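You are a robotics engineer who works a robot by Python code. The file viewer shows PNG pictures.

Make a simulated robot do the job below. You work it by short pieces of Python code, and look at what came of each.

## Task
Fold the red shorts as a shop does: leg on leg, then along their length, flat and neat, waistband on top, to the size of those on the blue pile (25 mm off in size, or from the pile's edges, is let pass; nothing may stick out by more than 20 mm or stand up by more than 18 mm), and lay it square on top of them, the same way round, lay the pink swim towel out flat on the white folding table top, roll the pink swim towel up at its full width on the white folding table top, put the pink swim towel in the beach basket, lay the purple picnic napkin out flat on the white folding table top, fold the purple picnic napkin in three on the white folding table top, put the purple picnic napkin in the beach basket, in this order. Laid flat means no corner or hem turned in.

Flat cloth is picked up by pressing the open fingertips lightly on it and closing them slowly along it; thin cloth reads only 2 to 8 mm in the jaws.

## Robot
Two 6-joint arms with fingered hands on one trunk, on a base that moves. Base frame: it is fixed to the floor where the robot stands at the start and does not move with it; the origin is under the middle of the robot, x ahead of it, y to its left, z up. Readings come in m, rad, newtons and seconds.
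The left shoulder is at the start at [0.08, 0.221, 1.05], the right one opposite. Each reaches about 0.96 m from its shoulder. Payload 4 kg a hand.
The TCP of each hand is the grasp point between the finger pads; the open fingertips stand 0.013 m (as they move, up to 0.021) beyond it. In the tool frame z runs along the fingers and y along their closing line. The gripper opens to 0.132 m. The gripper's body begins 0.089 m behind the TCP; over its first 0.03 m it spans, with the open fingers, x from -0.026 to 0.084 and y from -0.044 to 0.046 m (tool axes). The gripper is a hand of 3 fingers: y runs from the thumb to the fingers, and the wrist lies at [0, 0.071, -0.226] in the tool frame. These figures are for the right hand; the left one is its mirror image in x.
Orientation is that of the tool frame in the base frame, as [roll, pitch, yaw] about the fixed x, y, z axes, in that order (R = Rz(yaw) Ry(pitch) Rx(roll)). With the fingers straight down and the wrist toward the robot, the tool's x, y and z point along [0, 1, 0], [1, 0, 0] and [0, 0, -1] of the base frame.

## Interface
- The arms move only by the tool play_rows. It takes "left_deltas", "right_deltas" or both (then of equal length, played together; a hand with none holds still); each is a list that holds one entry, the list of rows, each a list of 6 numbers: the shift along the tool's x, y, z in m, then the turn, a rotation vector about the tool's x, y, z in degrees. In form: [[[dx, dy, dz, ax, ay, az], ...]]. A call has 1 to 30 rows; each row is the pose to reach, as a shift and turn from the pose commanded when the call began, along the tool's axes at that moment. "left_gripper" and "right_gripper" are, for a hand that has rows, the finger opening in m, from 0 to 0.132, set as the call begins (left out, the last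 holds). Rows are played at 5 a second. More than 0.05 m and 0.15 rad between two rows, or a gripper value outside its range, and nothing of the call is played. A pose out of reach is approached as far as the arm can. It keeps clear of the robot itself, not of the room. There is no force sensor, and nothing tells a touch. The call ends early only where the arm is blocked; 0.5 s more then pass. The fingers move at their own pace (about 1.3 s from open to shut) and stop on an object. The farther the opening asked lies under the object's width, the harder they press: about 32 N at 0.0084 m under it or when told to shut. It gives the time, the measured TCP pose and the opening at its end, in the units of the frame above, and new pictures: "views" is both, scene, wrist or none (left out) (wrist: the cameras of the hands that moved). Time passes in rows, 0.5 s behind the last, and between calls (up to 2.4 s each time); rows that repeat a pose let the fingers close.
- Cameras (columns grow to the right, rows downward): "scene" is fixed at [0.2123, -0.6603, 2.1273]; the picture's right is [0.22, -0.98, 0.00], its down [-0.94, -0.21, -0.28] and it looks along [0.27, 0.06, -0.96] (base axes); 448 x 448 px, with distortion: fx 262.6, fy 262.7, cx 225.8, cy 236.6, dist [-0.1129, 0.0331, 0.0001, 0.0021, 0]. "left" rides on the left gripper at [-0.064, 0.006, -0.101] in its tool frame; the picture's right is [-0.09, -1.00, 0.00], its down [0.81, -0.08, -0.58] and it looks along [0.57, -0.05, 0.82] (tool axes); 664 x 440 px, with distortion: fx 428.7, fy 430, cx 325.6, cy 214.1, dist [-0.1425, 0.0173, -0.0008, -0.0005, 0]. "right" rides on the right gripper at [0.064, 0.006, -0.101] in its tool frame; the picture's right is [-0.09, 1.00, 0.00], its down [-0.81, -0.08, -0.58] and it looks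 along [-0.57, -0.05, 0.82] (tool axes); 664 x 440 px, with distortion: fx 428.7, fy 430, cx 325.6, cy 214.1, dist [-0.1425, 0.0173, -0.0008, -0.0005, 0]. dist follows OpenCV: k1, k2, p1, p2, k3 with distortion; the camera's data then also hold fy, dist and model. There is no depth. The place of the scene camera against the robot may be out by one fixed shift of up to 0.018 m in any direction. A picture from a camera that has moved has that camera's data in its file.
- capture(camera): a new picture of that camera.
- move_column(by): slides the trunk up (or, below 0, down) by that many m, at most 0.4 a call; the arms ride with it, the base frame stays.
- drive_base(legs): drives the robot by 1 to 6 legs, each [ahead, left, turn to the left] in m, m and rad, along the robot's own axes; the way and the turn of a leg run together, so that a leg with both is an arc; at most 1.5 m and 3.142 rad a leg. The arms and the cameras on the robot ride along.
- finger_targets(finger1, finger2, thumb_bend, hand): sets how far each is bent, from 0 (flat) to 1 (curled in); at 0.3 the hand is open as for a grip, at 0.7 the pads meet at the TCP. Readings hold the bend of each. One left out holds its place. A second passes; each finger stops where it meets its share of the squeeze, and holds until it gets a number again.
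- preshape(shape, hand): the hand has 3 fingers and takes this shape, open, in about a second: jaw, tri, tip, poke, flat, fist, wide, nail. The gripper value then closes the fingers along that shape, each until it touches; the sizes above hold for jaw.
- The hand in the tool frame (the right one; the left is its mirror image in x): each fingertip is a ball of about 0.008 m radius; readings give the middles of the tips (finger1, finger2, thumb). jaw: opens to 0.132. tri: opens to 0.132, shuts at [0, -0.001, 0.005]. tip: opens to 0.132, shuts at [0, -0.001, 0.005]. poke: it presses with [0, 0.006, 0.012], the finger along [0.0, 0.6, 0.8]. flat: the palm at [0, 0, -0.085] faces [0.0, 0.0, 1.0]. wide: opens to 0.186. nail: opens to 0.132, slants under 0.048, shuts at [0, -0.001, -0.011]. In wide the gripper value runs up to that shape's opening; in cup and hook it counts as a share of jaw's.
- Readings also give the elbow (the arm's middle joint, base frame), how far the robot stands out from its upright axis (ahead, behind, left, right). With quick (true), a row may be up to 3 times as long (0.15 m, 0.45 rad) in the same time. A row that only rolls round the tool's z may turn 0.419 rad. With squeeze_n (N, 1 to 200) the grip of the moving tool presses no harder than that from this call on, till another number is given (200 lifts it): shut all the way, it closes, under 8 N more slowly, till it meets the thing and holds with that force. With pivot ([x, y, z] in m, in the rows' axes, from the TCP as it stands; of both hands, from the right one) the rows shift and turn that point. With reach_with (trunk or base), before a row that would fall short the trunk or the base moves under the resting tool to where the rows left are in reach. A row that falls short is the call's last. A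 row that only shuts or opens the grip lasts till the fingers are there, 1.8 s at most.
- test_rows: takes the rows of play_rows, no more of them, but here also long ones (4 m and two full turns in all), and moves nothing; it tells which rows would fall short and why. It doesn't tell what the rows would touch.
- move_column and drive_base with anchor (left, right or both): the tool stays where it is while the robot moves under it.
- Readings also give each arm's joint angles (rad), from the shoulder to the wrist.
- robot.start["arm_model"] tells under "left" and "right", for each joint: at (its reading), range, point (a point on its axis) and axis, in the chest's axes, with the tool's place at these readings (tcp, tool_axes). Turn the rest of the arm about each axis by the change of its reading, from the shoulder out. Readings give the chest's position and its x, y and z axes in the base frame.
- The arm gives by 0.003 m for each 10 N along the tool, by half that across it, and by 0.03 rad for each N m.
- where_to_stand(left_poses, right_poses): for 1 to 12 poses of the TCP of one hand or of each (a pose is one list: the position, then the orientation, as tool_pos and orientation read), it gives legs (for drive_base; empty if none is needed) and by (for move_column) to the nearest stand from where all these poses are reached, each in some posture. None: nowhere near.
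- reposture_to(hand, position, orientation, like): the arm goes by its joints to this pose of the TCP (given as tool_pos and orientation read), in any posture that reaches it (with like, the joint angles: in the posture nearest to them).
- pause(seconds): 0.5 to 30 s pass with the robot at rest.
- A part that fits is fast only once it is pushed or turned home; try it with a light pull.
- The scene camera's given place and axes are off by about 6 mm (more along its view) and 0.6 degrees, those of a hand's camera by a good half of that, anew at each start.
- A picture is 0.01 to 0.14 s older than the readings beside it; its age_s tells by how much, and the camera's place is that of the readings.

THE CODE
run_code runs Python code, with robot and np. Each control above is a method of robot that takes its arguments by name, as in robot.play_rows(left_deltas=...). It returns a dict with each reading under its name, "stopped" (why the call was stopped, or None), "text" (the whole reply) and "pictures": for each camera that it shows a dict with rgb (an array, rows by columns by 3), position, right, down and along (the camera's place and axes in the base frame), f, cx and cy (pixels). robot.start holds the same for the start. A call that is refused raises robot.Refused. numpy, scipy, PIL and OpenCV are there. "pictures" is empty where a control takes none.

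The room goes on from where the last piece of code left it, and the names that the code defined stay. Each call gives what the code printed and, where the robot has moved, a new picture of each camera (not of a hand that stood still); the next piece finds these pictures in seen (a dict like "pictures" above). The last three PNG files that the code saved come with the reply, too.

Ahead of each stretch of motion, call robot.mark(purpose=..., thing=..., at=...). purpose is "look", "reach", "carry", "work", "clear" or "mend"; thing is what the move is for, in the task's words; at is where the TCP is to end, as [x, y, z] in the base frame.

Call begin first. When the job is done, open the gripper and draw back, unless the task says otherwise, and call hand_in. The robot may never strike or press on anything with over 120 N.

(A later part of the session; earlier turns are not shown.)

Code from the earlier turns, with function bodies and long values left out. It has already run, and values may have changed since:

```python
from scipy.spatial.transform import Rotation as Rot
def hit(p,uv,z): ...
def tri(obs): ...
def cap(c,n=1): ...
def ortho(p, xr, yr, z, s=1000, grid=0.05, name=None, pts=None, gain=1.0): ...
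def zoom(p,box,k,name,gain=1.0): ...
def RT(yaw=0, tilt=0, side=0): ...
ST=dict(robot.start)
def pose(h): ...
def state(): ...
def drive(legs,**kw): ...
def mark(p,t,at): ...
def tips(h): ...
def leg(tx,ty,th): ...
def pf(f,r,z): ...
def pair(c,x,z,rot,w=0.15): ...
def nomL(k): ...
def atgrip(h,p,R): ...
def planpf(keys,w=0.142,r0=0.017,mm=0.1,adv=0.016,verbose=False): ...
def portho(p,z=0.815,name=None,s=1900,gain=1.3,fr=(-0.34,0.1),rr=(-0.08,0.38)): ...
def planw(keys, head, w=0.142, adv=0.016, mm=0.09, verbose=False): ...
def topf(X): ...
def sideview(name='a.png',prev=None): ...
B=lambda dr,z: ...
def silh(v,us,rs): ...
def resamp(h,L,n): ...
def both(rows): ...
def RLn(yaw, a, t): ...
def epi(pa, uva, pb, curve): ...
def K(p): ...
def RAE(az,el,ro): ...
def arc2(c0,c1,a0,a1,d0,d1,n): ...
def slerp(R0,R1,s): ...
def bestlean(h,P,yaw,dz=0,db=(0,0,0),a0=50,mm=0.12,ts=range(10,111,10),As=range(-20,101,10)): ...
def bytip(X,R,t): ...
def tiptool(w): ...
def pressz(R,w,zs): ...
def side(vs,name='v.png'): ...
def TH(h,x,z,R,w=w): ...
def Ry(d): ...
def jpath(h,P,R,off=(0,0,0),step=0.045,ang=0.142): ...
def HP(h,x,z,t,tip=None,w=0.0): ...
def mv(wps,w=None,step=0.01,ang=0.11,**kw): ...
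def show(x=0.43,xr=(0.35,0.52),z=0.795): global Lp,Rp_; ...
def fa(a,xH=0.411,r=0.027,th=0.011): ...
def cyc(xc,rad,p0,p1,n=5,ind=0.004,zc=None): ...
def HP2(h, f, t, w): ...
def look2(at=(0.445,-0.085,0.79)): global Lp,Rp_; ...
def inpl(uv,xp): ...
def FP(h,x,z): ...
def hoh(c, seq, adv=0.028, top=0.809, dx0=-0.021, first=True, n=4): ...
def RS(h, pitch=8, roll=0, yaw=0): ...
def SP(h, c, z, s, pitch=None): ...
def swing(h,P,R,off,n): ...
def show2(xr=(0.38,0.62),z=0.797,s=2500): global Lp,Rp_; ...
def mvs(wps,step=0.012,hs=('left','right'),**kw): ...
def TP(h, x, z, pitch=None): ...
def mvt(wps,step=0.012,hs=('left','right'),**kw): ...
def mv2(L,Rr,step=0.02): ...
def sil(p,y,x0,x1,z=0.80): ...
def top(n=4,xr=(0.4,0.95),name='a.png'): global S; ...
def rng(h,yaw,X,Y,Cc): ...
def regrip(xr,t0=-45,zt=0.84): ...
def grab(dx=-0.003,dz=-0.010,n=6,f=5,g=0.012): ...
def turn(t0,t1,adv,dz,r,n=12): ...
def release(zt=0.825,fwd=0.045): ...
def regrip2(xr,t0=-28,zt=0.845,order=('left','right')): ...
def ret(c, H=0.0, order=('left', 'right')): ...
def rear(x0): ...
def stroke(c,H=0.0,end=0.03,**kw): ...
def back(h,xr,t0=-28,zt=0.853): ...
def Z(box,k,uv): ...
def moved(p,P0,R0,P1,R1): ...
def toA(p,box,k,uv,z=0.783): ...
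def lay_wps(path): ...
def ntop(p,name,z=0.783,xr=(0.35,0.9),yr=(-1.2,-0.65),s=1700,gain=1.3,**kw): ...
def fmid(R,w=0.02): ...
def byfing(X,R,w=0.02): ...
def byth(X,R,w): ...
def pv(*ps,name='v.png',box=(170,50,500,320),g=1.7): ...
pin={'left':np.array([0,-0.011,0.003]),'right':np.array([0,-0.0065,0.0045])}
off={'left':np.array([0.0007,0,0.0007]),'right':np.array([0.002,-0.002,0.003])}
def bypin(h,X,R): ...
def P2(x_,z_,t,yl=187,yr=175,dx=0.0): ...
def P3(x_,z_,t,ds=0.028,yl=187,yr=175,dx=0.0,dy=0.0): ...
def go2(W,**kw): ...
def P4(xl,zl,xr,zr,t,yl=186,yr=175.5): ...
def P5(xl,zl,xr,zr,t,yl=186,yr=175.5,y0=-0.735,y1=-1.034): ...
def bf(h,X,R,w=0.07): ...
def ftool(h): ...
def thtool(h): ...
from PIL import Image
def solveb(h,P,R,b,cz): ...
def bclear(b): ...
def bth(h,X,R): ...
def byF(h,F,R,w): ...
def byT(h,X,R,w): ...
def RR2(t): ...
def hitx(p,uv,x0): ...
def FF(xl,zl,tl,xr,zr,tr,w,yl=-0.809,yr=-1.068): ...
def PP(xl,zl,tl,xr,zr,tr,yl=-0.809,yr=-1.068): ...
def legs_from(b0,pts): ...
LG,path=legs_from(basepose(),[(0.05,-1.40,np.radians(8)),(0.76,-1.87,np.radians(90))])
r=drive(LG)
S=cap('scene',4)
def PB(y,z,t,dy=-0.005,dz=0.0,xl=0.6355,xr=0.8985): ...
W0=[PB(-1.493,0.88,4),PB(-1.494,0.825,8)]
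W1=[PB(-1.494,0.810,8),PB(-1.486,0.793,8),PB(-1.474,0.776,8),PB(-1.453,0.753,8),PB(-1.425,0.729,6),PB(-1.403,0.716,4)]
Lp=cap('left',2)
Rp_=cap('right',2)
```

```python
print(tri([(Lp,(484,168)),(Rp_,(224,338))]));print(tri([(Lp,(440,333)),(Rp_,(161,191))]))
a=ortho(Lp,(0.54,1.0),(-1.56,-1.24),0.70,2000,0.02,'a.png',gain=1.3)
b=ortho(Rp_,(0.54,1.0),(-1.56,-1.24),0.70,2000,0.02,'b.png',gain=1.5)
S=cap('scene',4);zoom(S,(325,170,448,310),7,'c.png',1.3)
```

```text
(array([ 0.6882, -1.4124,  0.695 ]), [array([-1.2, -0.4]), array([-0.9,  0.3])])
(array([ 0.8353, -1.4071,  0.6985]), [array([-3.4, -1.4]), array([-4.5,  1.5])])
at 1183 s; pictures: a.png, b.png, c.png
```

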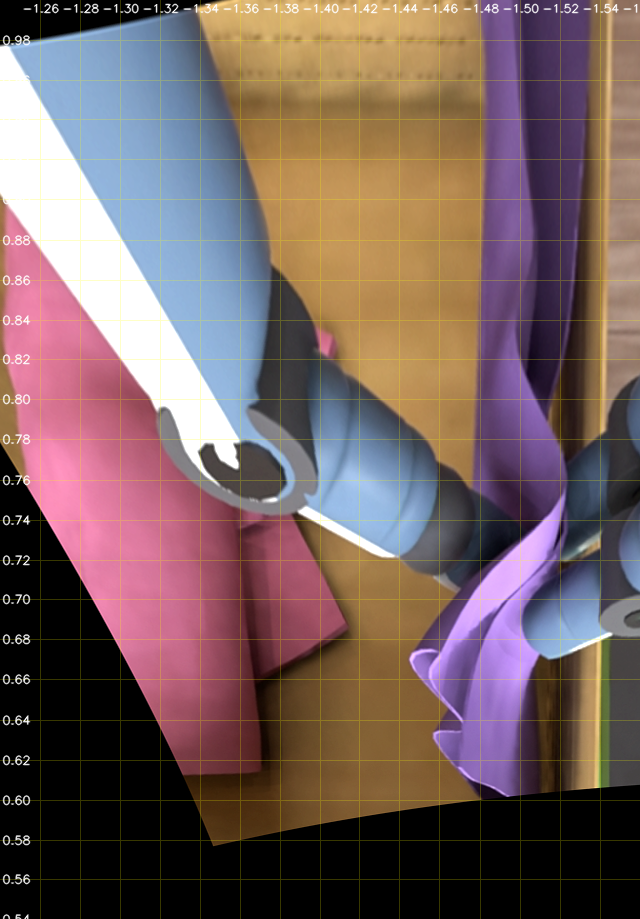

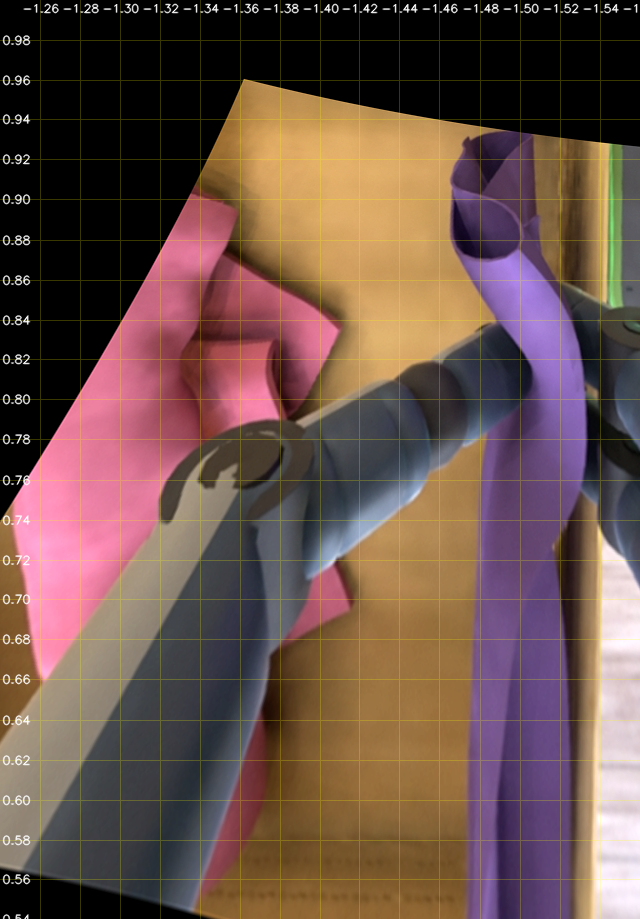

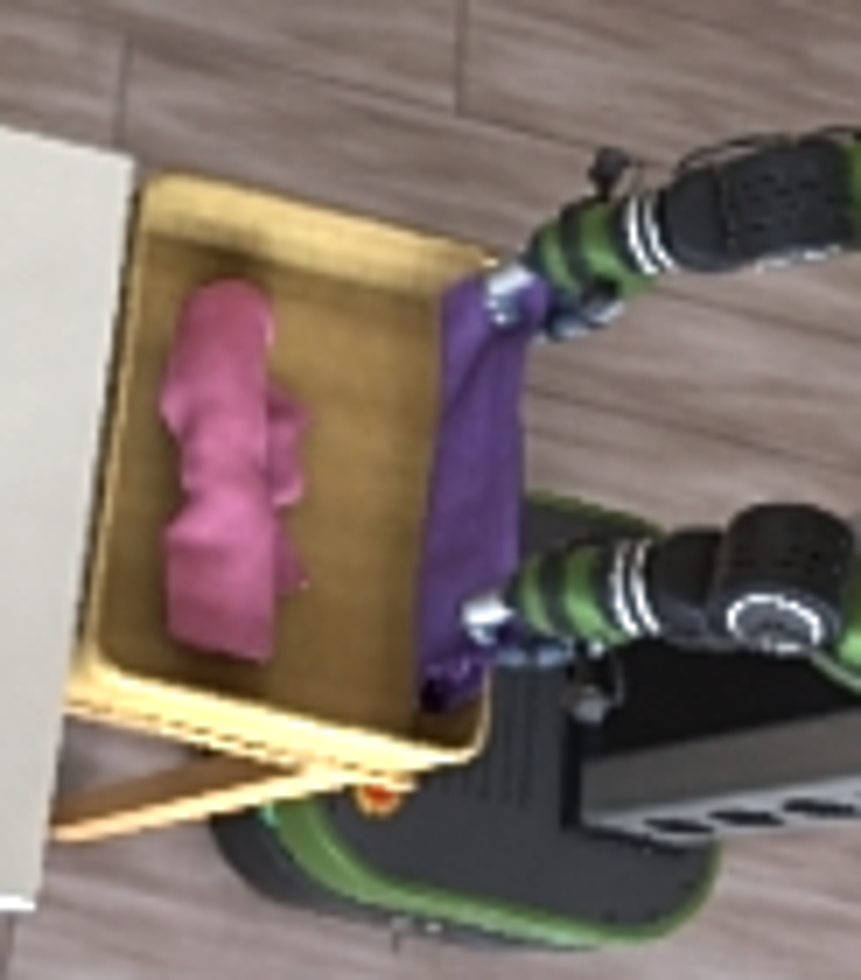

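```python
state()
mark('carry','purple picnic napkin',[0.767,-1.403,0.72])
W1=[PB(-1.495,0.808,8),PB(-1.487,0.792,8),PB(-1.475,0.776,8),PB(-1.453,0.753,8),PB(-1.437,0.738,7)]
go2(W1,step=0.009)
state();print(ST['left_fingertips'],ST['right_fingertips'])
Lp=cap('left',2); Rp_=cap('right',2)
a=ortho(Lp,(0.54,0.84),(-1.56,-1.28),0.697,2800,0.02,'a.png',gain=1.4)
b=ortho(Rp_,(0.70,1.0),(-1.56,-1.28),0.697,2800,0.02,'b.png',gain=1.6)
S=cap('scene',4);zoom(S,(325,170,448,310),7,'c.png',1.3)
```

```text
left [ 0.6367 -1.4937  0.8311] err [0.0012 0.0005 0.    ] rot err 0.3 w 0.0 q [-0.32 -0.25  0.    1.75 -0.2  -0.97 -2.76]
right [ 0.8997 -1.4999  0.8323] err [0.0012 0.0007 0.001 ] rot err 0.2 w 0.0 q [-0.33 -0.26  0.    1.76 -0.21 -0.98 -2.74]
base [0.7672, -1.8804, 1.562] chest [0.763, -1.8813, 1.4975] t 1180.0
left [ 0.6362 -1.4379  0.745 ] err [ 0.0007 -0.0006  0.0009] rot err 0.3 w 0.0 q [-0.27 -0.05  0.    1.3  -0.23 -0.7  -2.74]
right [ 0.8989 -1.443   0.7434] err [ 0.0004  0.0008 -0.0009] rot err 0.2 w 0.0 q [-0.28 -0.06  0.    1.31 -0.24 -0.71 -2.72]
base [0.7672, -1.8804, 1.562] chest [0.7636, -1.8802, 1.4991] t 1186.9
[[-0.0115, 0.0059, 0.0063], [0.0121, 0.0082, 0.0055], [0.0005, -0.0063, 0.0053]] [[0.0121, 0.0048, 0.0076], [-0.0121, 0.0057, 0.0069], [-0.0003, -0.009, 0.0045]]
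at 1189 s; pictures: scene, right, left, a.png, b.png, c.png
```

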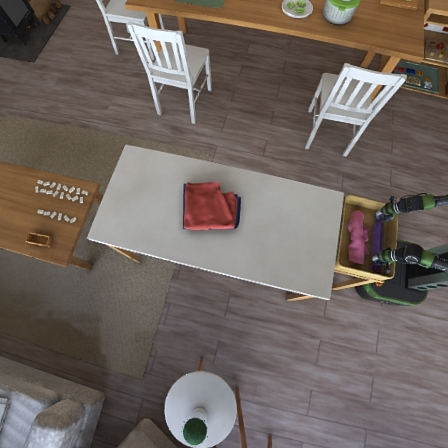

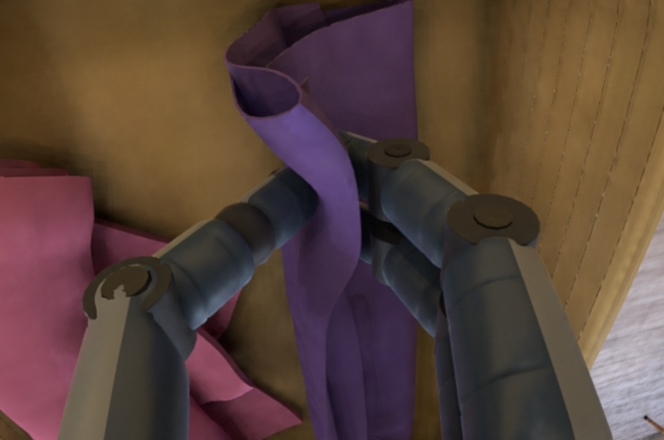

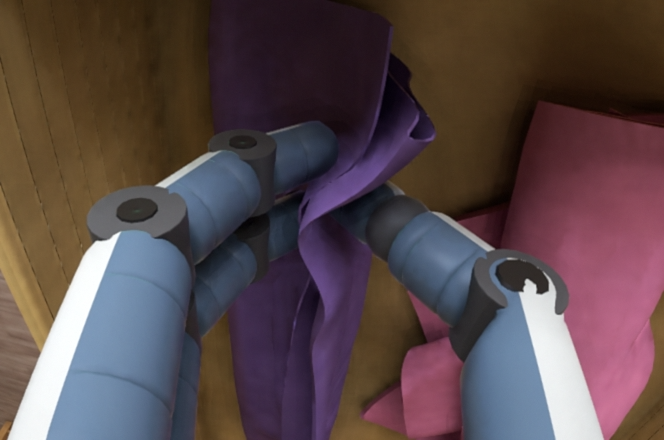

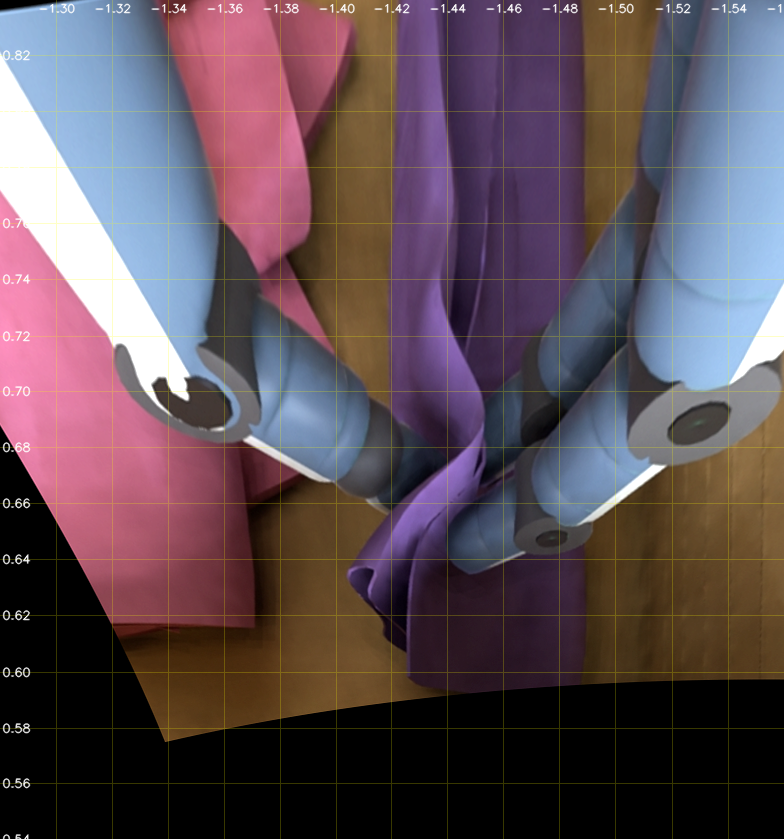

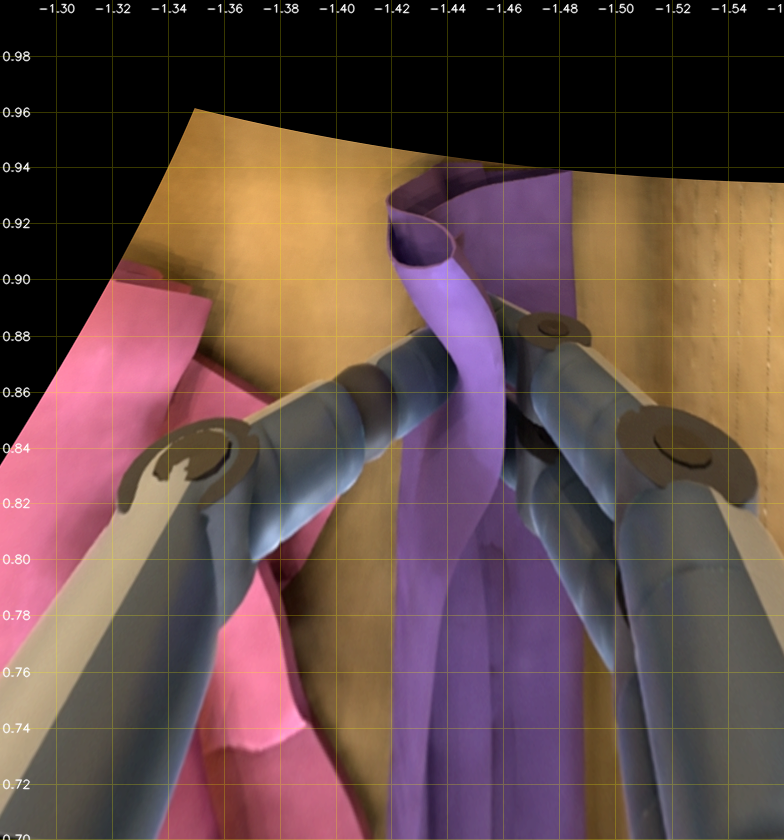

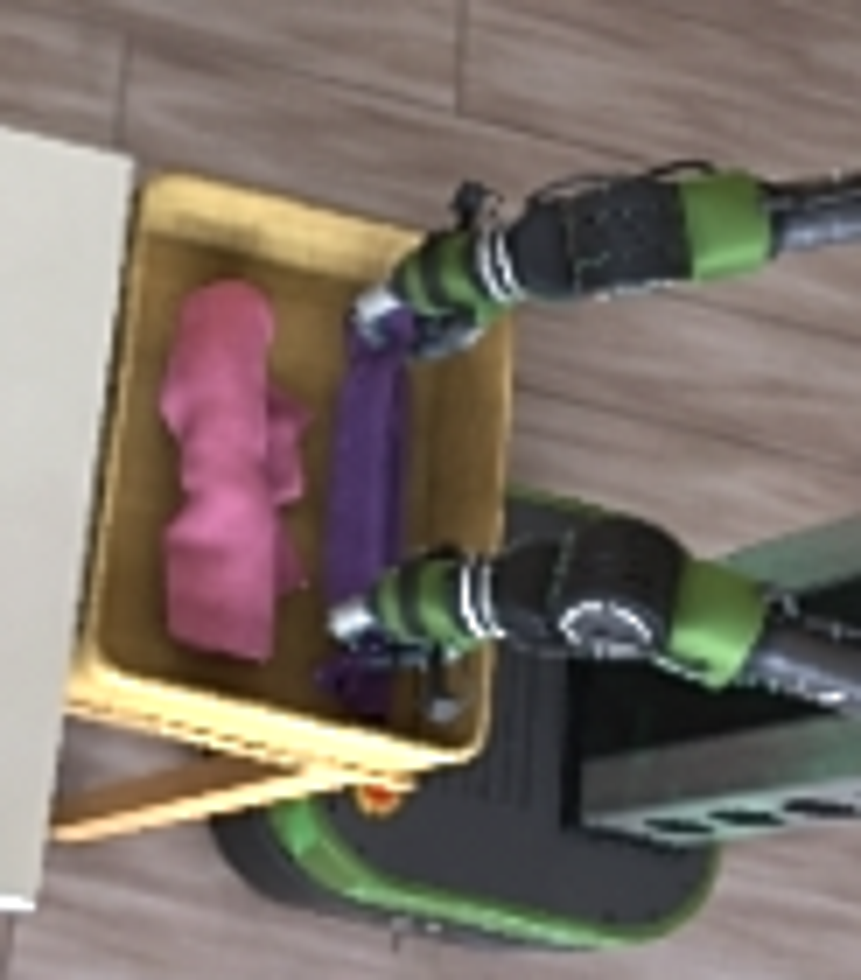

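```python
W2=[PB(-1.417,0.728,10,dy=0.0,xl=0.6345,xr=0.8995),PB(-1.400,0.722,13,dy=0.006,dz=-0.002,xl=0.634,xr=0.900)]
go2(W2,step=0.008)
state();print(tips('left'),tips('right'))
Lp=cap('left',2); Rp_=cap('right',2)
a=ortho(Lp,(0.54,0.84),(-1.56,-1.28),0.697,2800,0.02,'a.png',gain=1.4)
b=ortho(Rp_,(0.70,1.0),(-1.56,-1.28),0.697,2800,0.02,'b.png',gain=1.6)
S=cap('scene',4);zoom(S,(325,170,448,310),7,'c.png',1.3)
```

```text
left [ 0.6351 -1.3996  0.7288] err [0.0011 0.     0.0007] rot err 0.3 w 0.0 q [-0.22  0.14  0.    1.03 -0.15 -0.72 -2.84]
right [ 0.8996 -1.3947  0.7267] err [-0.0004  0.0004  0.0003] rot err 0.1 w 0.0 q [-0.23  0.17  0.    0.99 -0.16 -0.7  -2.81]
base [0.7672, -1.8804, 1.562] chest [0.7643, -1.879, 1.497] t 1191.3
[[ 0.6235 -1.4066  0.724 ]
 [ 0.647  -1.409   0.7253]
 [ 0.6357 -1.3947  0.7222]] [[ 0.9116 -1.4012  0.7204]
 [ 0.8874 -1.4017  0.7212]
 [ 0.8994 -1.3869  0.7203]]
at 1194 s; pictures: scene, right, left, a.png, b.png, c.png
```

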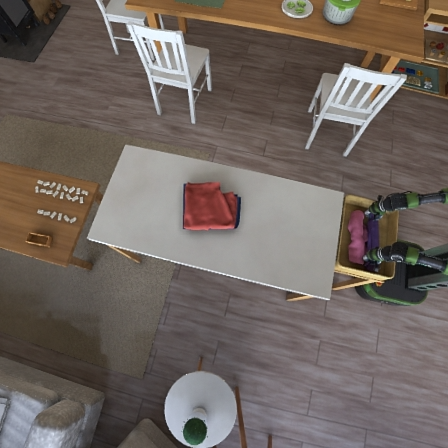

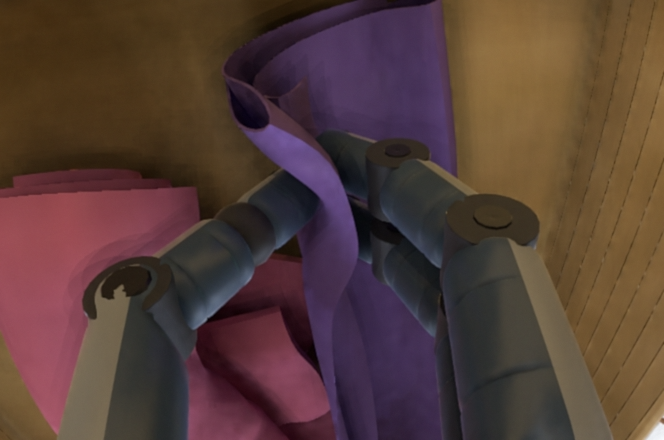

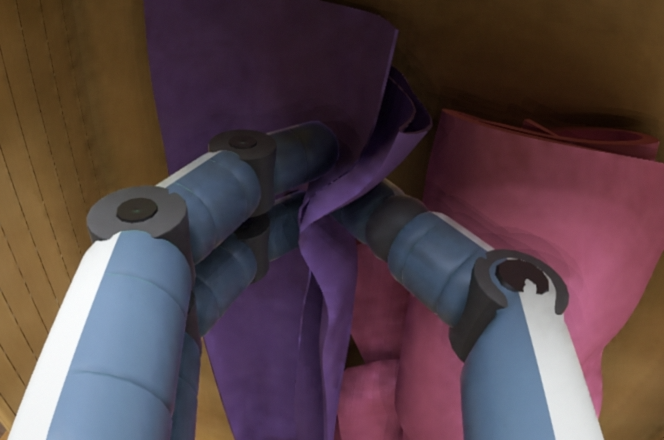

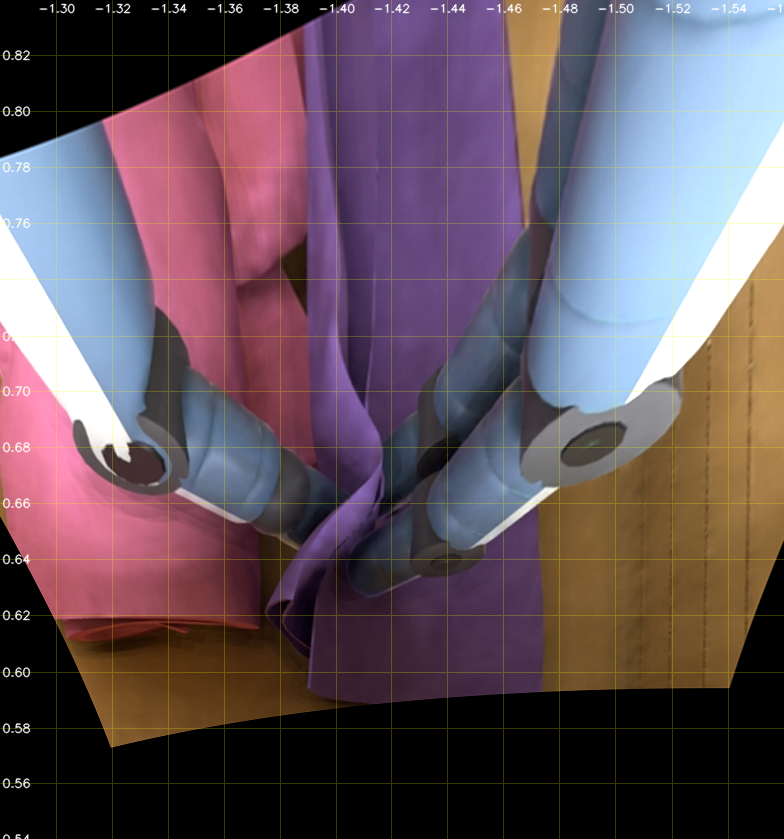

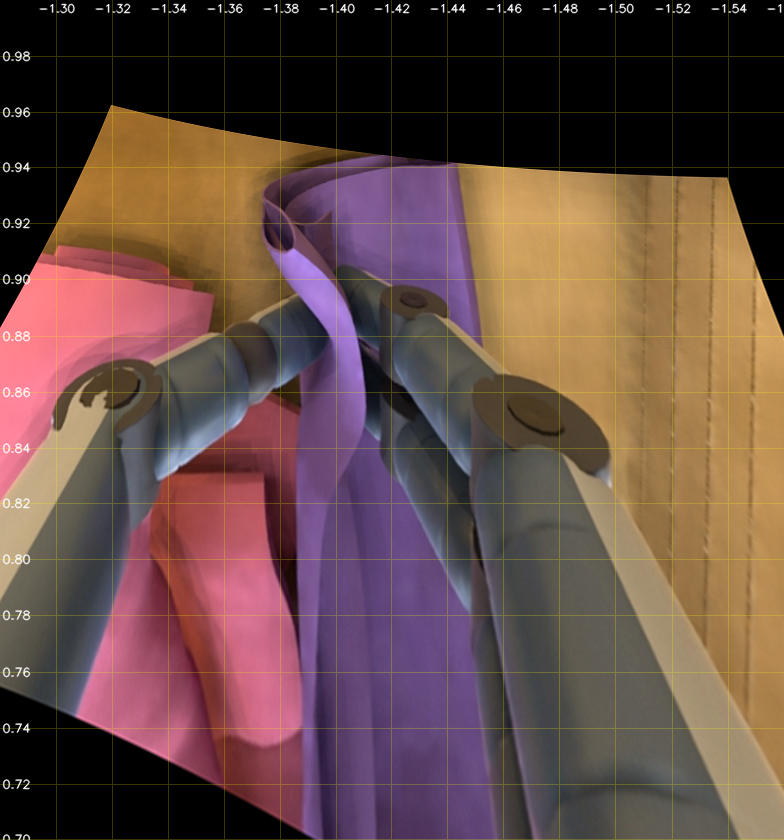

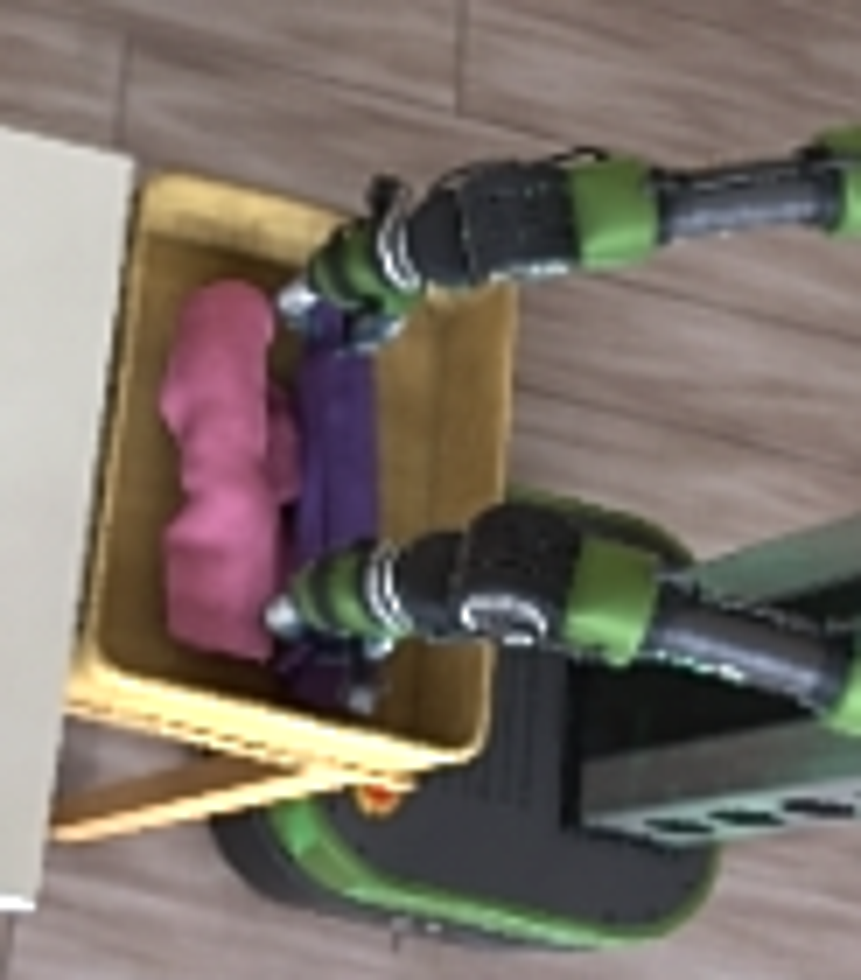

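```python
W3=[PB(-1.403,0.714,15,dy=-0.002,dz=-0.001,xl=0.634,xr=0.900),PB(-1.412,0.709,16,dy=-0.012,dz=0.0,xl=0.634,xr=0.900)]
go2(W3,step=0.006)
state();print(tips('left'),tips('right'))
Lp=cap('left',2); Rp_=cap('right',2)
a=ortho(Lp,(0.54,0.84),(-1.56,-1.28),0.697,2800,0.02,'a.png',gain=1.4)
b=ortho(Rp_,(0.70,1.0),(-1.56,-1.28),0.697,2800,0.02,'b.png',gain=1.6)
S=cap('scene',4);zoom(S,(325,170,448,310),7,'c.png',1.3)
```

```text
left [ 0.6344 -1.4108  0.7158] err [0.0004 0.0005 0.0008] rot err 0.4 w 0.0 q [-0.23  0.17  0.    0.96 -0.14 -0.72 -2.83]
right [ 0.8998 -1.422   0.7172] err [-0.0002  0.0027  0.0017] rot err 0.3 w 0.0 q [-0.23  0.14  0.    1.   -0.14 -0.73 -2.82]
base [0.7672, -1.8804, 1.562] chest [0.7642, -1.8795, 1.4971] t 1198.4
[[ 0.6228 -1.418   0.7114]
 [ 0.6464 -1.4203  0.7127]
 [ 0.6349 -1.4062  0.709 ]] [[ 0.9118 -1.4289  0.7112]
 [ 0.8876 -1.4292  0.7121]
 [ 0.8996 -1.4146  0.7104]]
at 1199 s; pictures: scene, right, left, a.png, b.png, c.png
```

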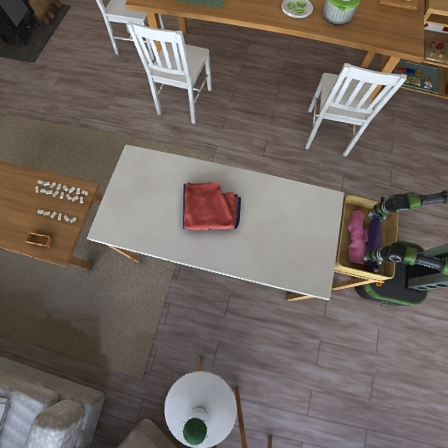

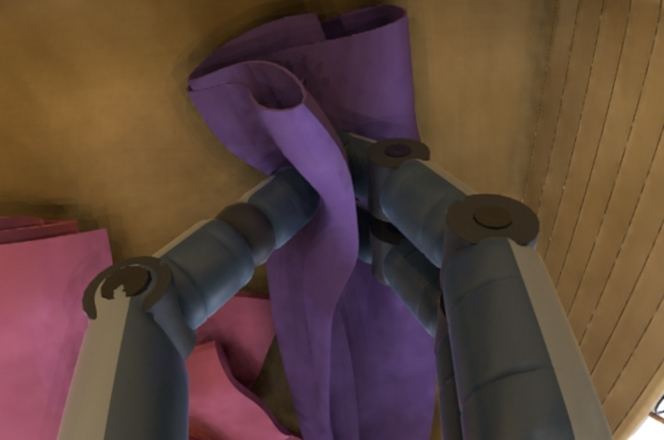

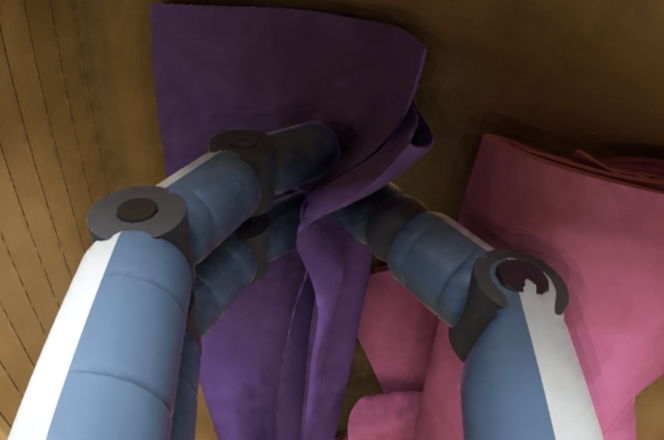

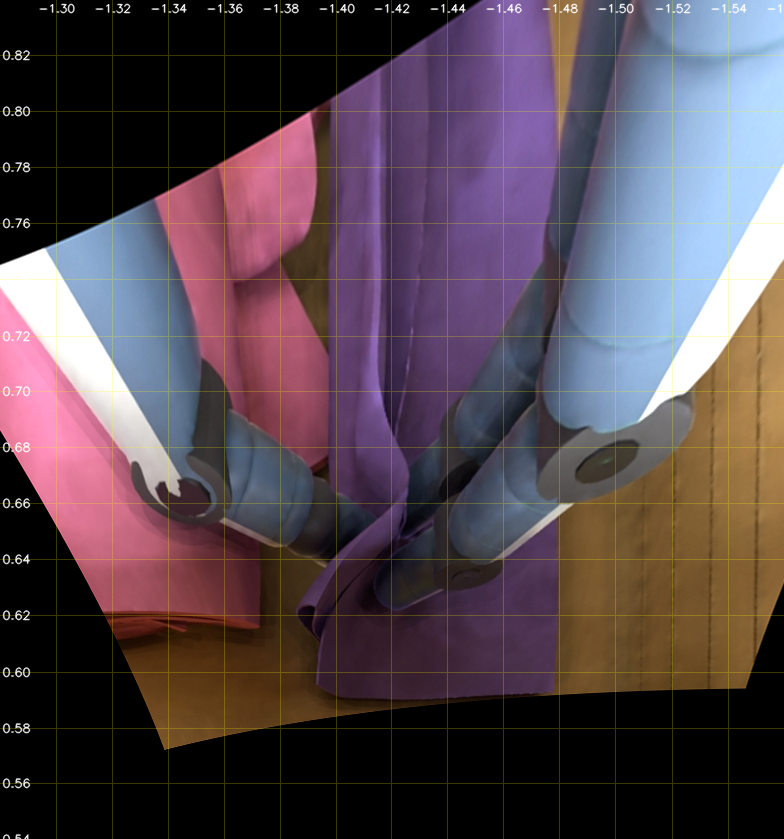

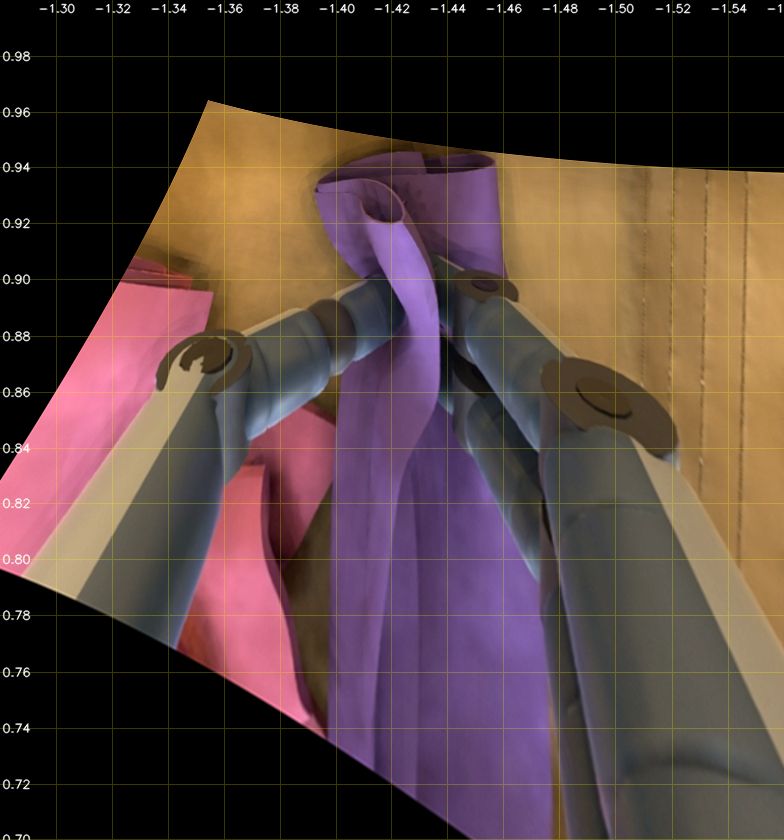

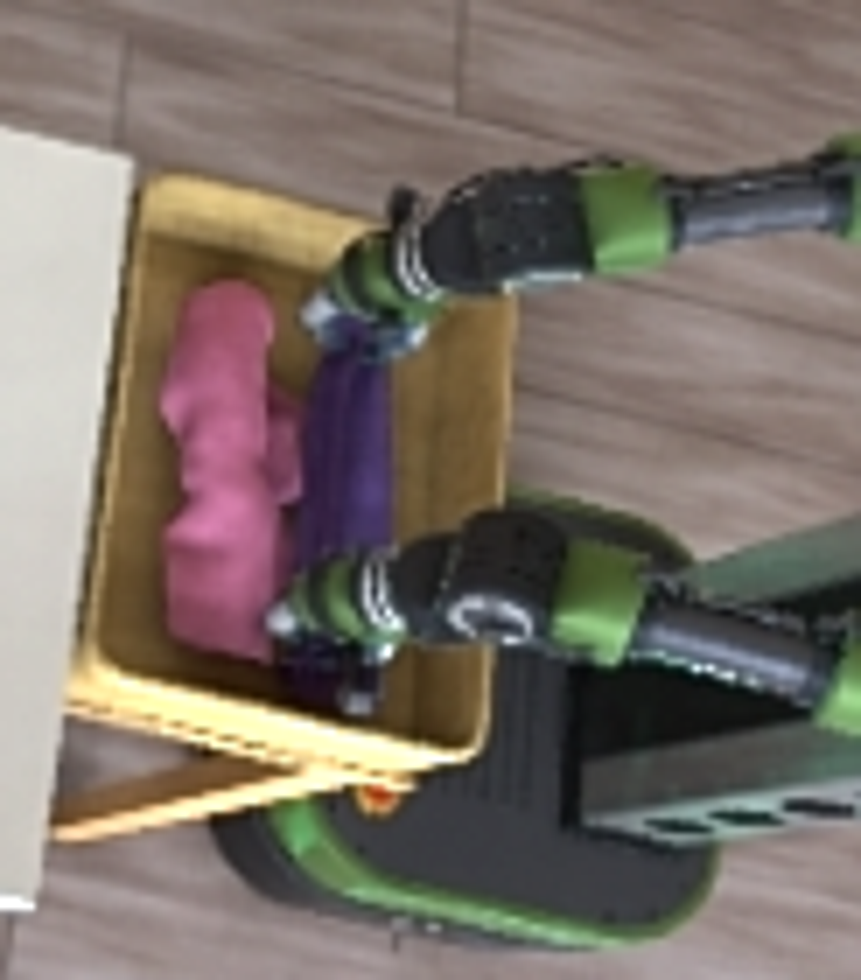

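```python
def PB2(yl,zl,yr,zr,tl,tr=None,xl=0.634,xr=0.900):
    a_,b_=RT(269.3,tl),RT(269.3,tl if tr is None else tr)
    return (bypin('left',(xl,yl,zl),a_),a_),(bypin('right',(xr,yr,zr),b_),b_)
mark('mend','purple picnic napkin',[0.767,-1.42,0.712])
U=[PB2(-1.425,0.740,-1.432,0.735,17),PB2(-1.460,0.780,-1.463,0.772,20),PB2(-1.494,0.803,-1.499,0.792,23)]
D=[PB2(-1.493,0.790,-1.494,0.777,23),PB2(-1.485,0.777,-1.488,0.765,23),PB2(-1.470,0.757,-1.474,0.748,22),PB2(-1.446,0.734,-1.454,0.730,21)]
E=[PB2(-1.426,0.717,-1.438,0.716,20,23),PB2(-1.413,0.707,-1.426,0.707,19,25)]
print(go2(U+D+E,dry=True,step=0.012))
go2(U+D,step=[0.014]*3+[0.008]*4)
state();print(tips('left'),tips('right'))
Lp=cap('left',2); Rp_=cap('right',2)
a=ortho(Lp,(0.54,0.84),(-1.56,-1.28),0.693,2800,0.02,'a.png',gain=1.4)
b=ortho(Rp_,(0.70,1.0),(-1.56,-1.28),0.693,2800,0.02,'b.png',gain=1.6)
```

```text
chk left n 27 margin 0.13 elbowz 1.11 jump 0.09 qend [-0.22  0.21  0.    0.92 -0.11 -0.76 -2.86]  []
chk right n 27 margin 0.12 elbowz 1.11 jump 0.09 qend [-0.21  0.26  0.    0.83 -0.08 -0.83 -2.88]  []
True
left [ 0.6346 -1.4445  0.7412] err [0.0006 0.0003 0.0012] rot err 0.1 w 0.0 q [-0.23  0.09  0.    1.14 -0.1  -0.91 -2.86]
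right [ 0.899  -1.4533  0.7374] err [-0.001   0.0009  0.0009] rot err 0.2 w 0.0 q [-0.24  0.08  0.    1.14 -0.09 -0.9  -2.85]
base [0.7672, -1.8804, 1.562] chest [0.7642, -1.8791, 1.497] t 1204.0
[[ 0.623  -1.4521  0.7374]
 [ 0.6466 -1.4543  0.739 ]
 [ 0.6352 -1.4405  0.734 ]] [[ 0.911  -1.4607  0.732 ]
 [ 0.8868 -1.4609  0.7331]
 [ 0.8988 -1.4465  0.73  ]]
at 1205 s; pictures: scene, right, left, a.png, b.png
```

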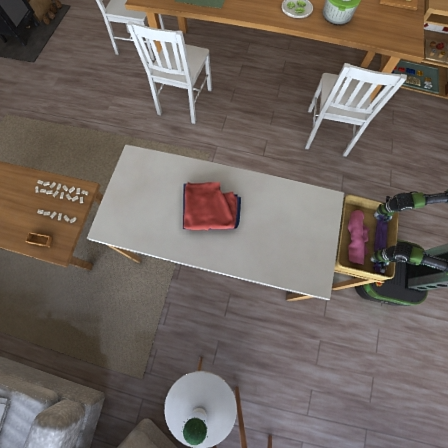

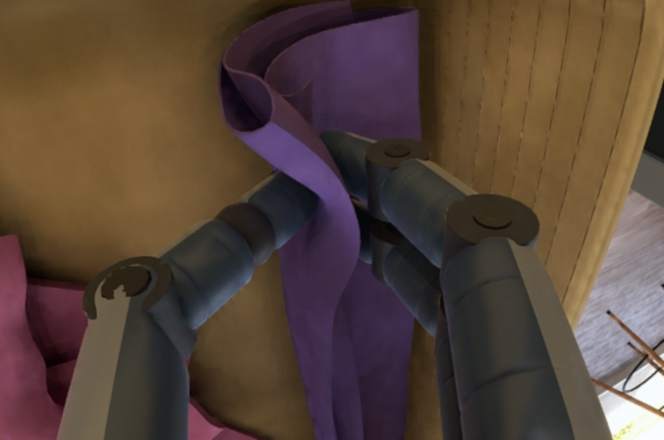

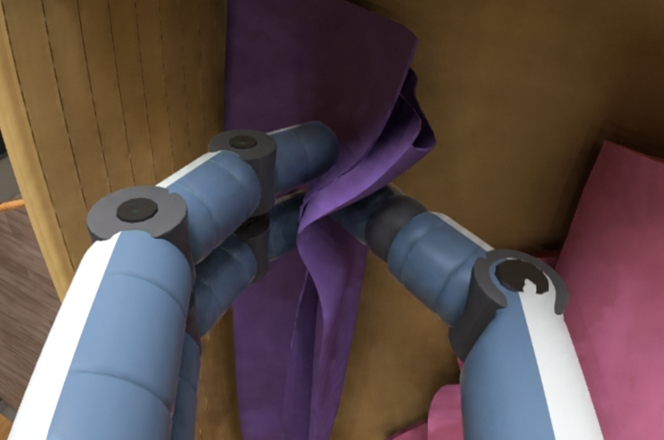

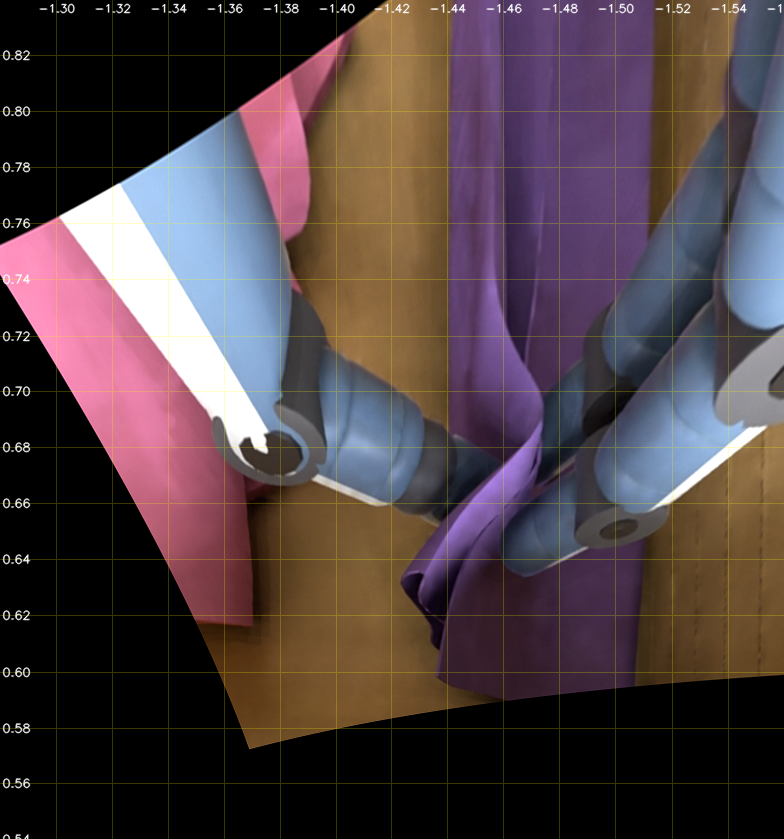

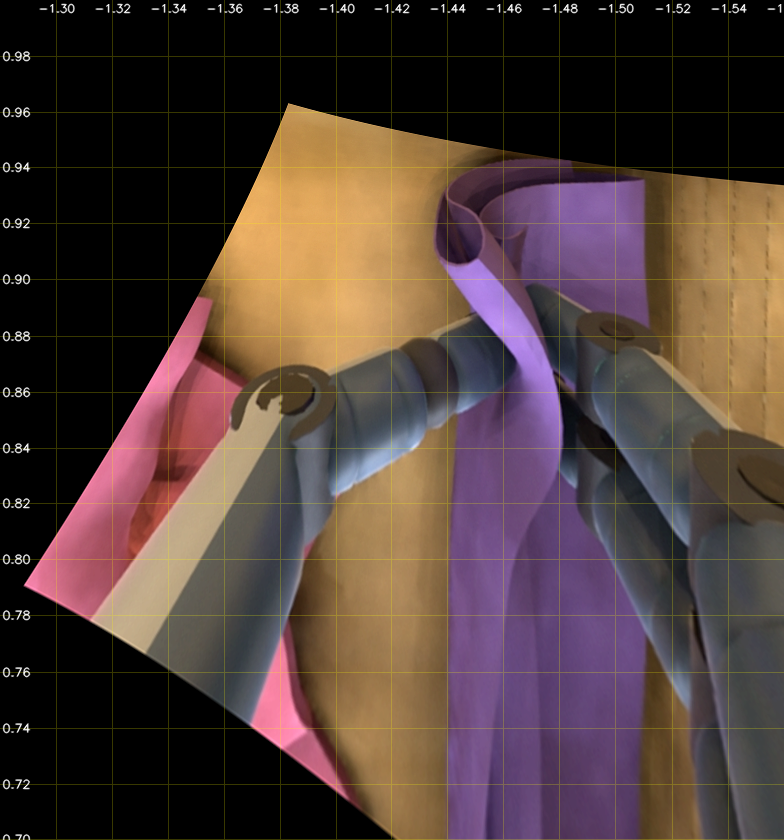

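```python
mark('carry','purple picnic napkin',[0.767,-1.42,0.712])
E=[PB2(-1.428,0.718,-1.440,0.717,21,24),PB2(-1.413,0.707,-1.425,0.706,21,28)]
print(go2(E,dry=True,step=0.008))
go2(E,step=0.008)
state();print(tips('left'),tips('right'))
Lp=cap('left',2); Rp_=cap('right',2)
a=ortho(Lp,(0.54,0.84),(-1.56,-1.28),0.693,2800,0.02,'a.png',gain=1.4)
b=ortho(Rp_,(0.70,1.0),(-1.56,-1.28),0.693,2800,0.02,'b.png',gain=1.6)
```

```text
chk left n 7 margin 0.13 elbowz 1.12 jump 0.05 qend [-0.21  0.23  0.    0.87 -0.1  -0.78 -2.88]  []
chk right n 7 margin 0.10 elbowz 1.12 jump 0.10 qend [-0.21  0.32  0.    0.73 -0.06 -0.84 -2.9 ]  []
True
left [ 0.6347 -1.4127  0.7137] err [ 0.0007 -0.0009  0.0007] rot err 0.0 w 0.0 q [-0.22  0.24  0.    0.85 -0.1  -0.77 -2.87]
right [ 0.9003 -1.4237  0.7127] err [0.0003 0.0007 0.0002] rot err 0.2 w 0.0 q [-0.21  0.33  0.    0.7  -0.06 -0.82 -2.89]
base [0.7672, -1.8804, 1.562] chest [0.7642, -1.8792, 1.4971] t 1207.3
[[ 0.6231 -1.4203  0.7099]
 [ 0.6467 -1.4225  0.7115]
 [ 0.6353 -1.4087  0.7065]] [[ 0.9123 -1.4317  0.7082]
 [ 0.8881 -1.4318  0.7093]
 [ 0.9001 -1.4179  0.7045]]
at 1207 s; pictures: scene, right, left, a.png, b.png
```

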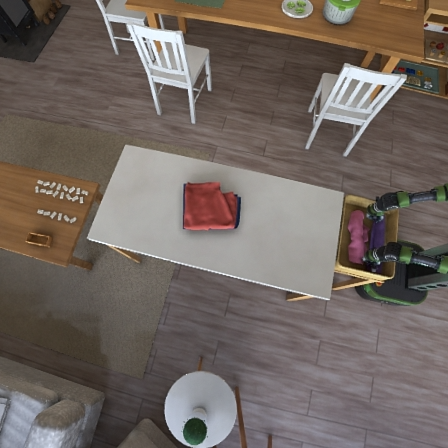

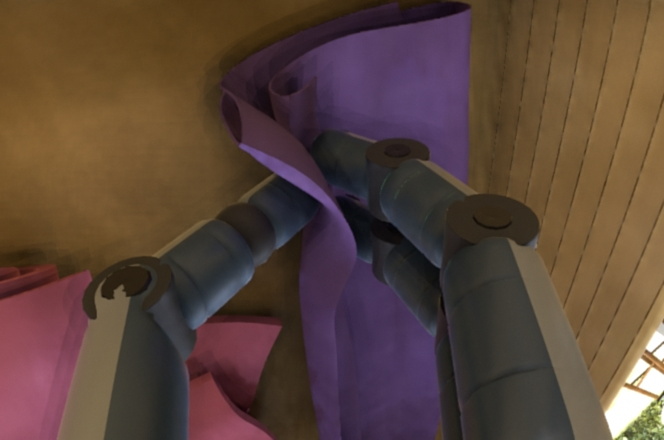

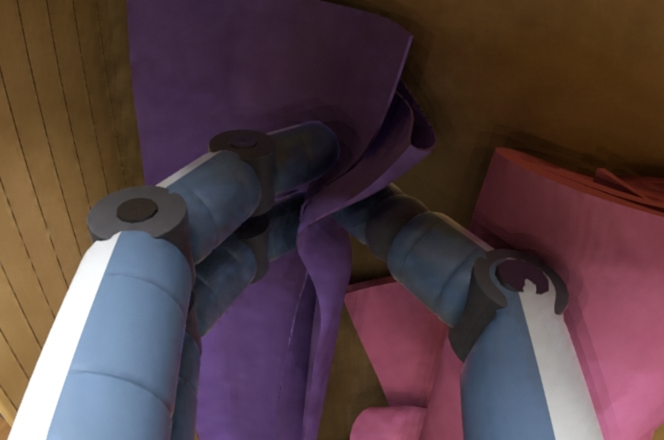

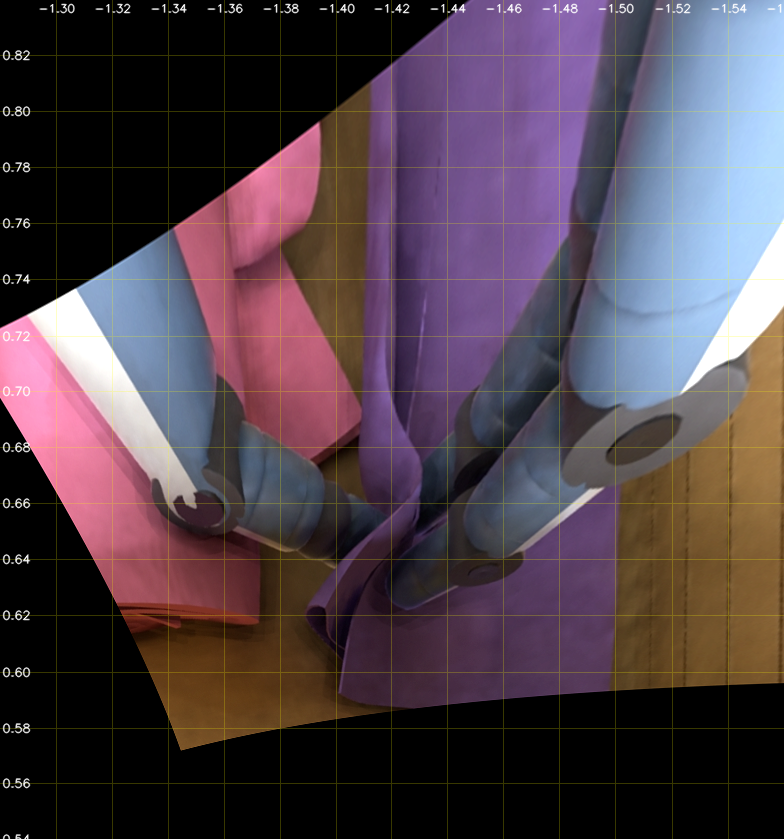

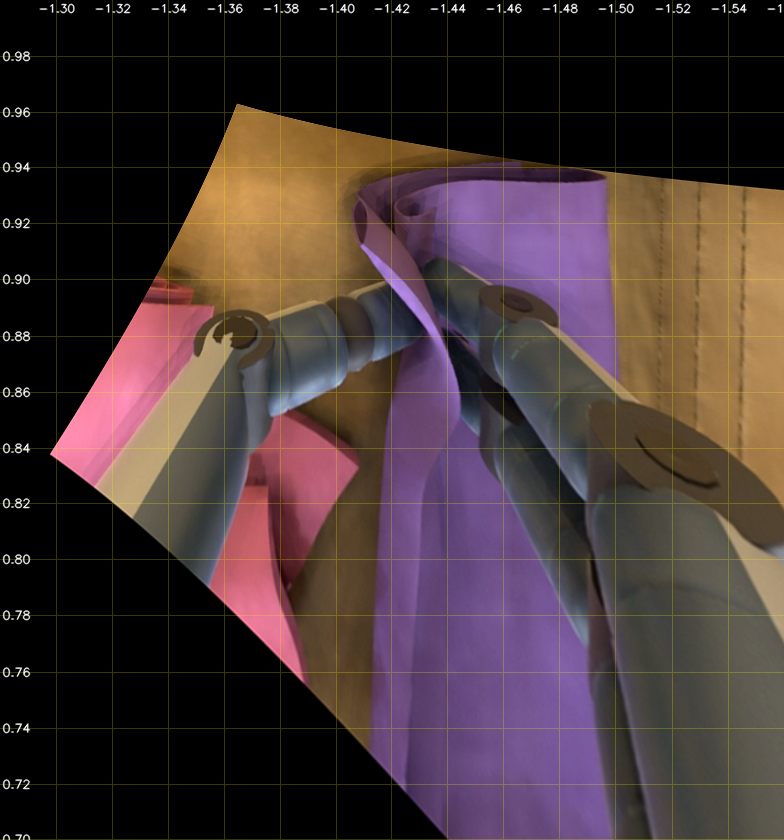

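```python
def TB(yl,zl,tl,yr,zr,tr,xl=0.634,xr=0.900):
    return (np.array([xl,yl,zl]),RT(269.3,tl)),(np.array([xr,yr,zr]),RT(269.3,tr))
mark('clear','purple picnic napkin',[0.767,-1.39,0.80])
W=[TB(-1.411,0.715,14,-1.421,0.715,20),TB(-1.407,0.717,4,-1.413,0.716,7),TB(-1.400,0.722,-6,-1.400,0.720,-6)]
print(go2(W,dry=True,step=0.008))
go2(W,step=0.008,grip={'left':0.028,'right':0.028})
state();print(tips('left'),tips('right'))
Lp=cap('left',2); Rp_=cap('right',2)
a=ortho(Lp,(0.54,0.84),(-1.56,-1.28),0.693,2800,0.02,'a.png',gain=1.4)
b=ortho(Rp_,(0.70,1.0),(-1.56,-1.28),0.693,2800,0.02,'b.png',gain=1.6)
```

```text
chk left n 6 margin 0.15 elbowz 1.12 jump 0.14 qend [-0.27 -0.04  0.    1.18 -0.51 -0.4  -2.47]  []
chk right n 6 margin 0.12 elbowz 1.12 jump 0.19 qend [-0.28 -0.03  0.    1.16 -0.54 -0.4  -2.43]  []
True
left [ 0.6338 -1.4004  0.7234] err [-0.0002 -0.0004  0.0014] rot err 0.2 w 0.0289 q [-0.28 -0.04  0.    1.16 -0.55 -0.39 -2.44]
right [ 0.9    -1.4016  0.7218] err [ 0.     -0.0016  0.0018] rot err 0.4 w 0.0296 q [-0.28 -0.02  0.    1.14 -0.55 -0.38 -2.43]
base [0.7672, -1.8804, 1.562] chest [0.7636, -1.8799, 1.4982] t 1209.8
[[ 0.622  -1.4211  0.7163]
 [ 0.6452 -1.4224  0.7155]
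 [ 0.6344 -1.3762  0.7225]] [[ 0.9128 -1.4228  0.7152]
 [ 0.8882 -1.4229  0.7143]
 [ 0.9004 -1.3784  0.7205]]
at 1210 s; pictures: scene, right, left, a.png, b.png
```

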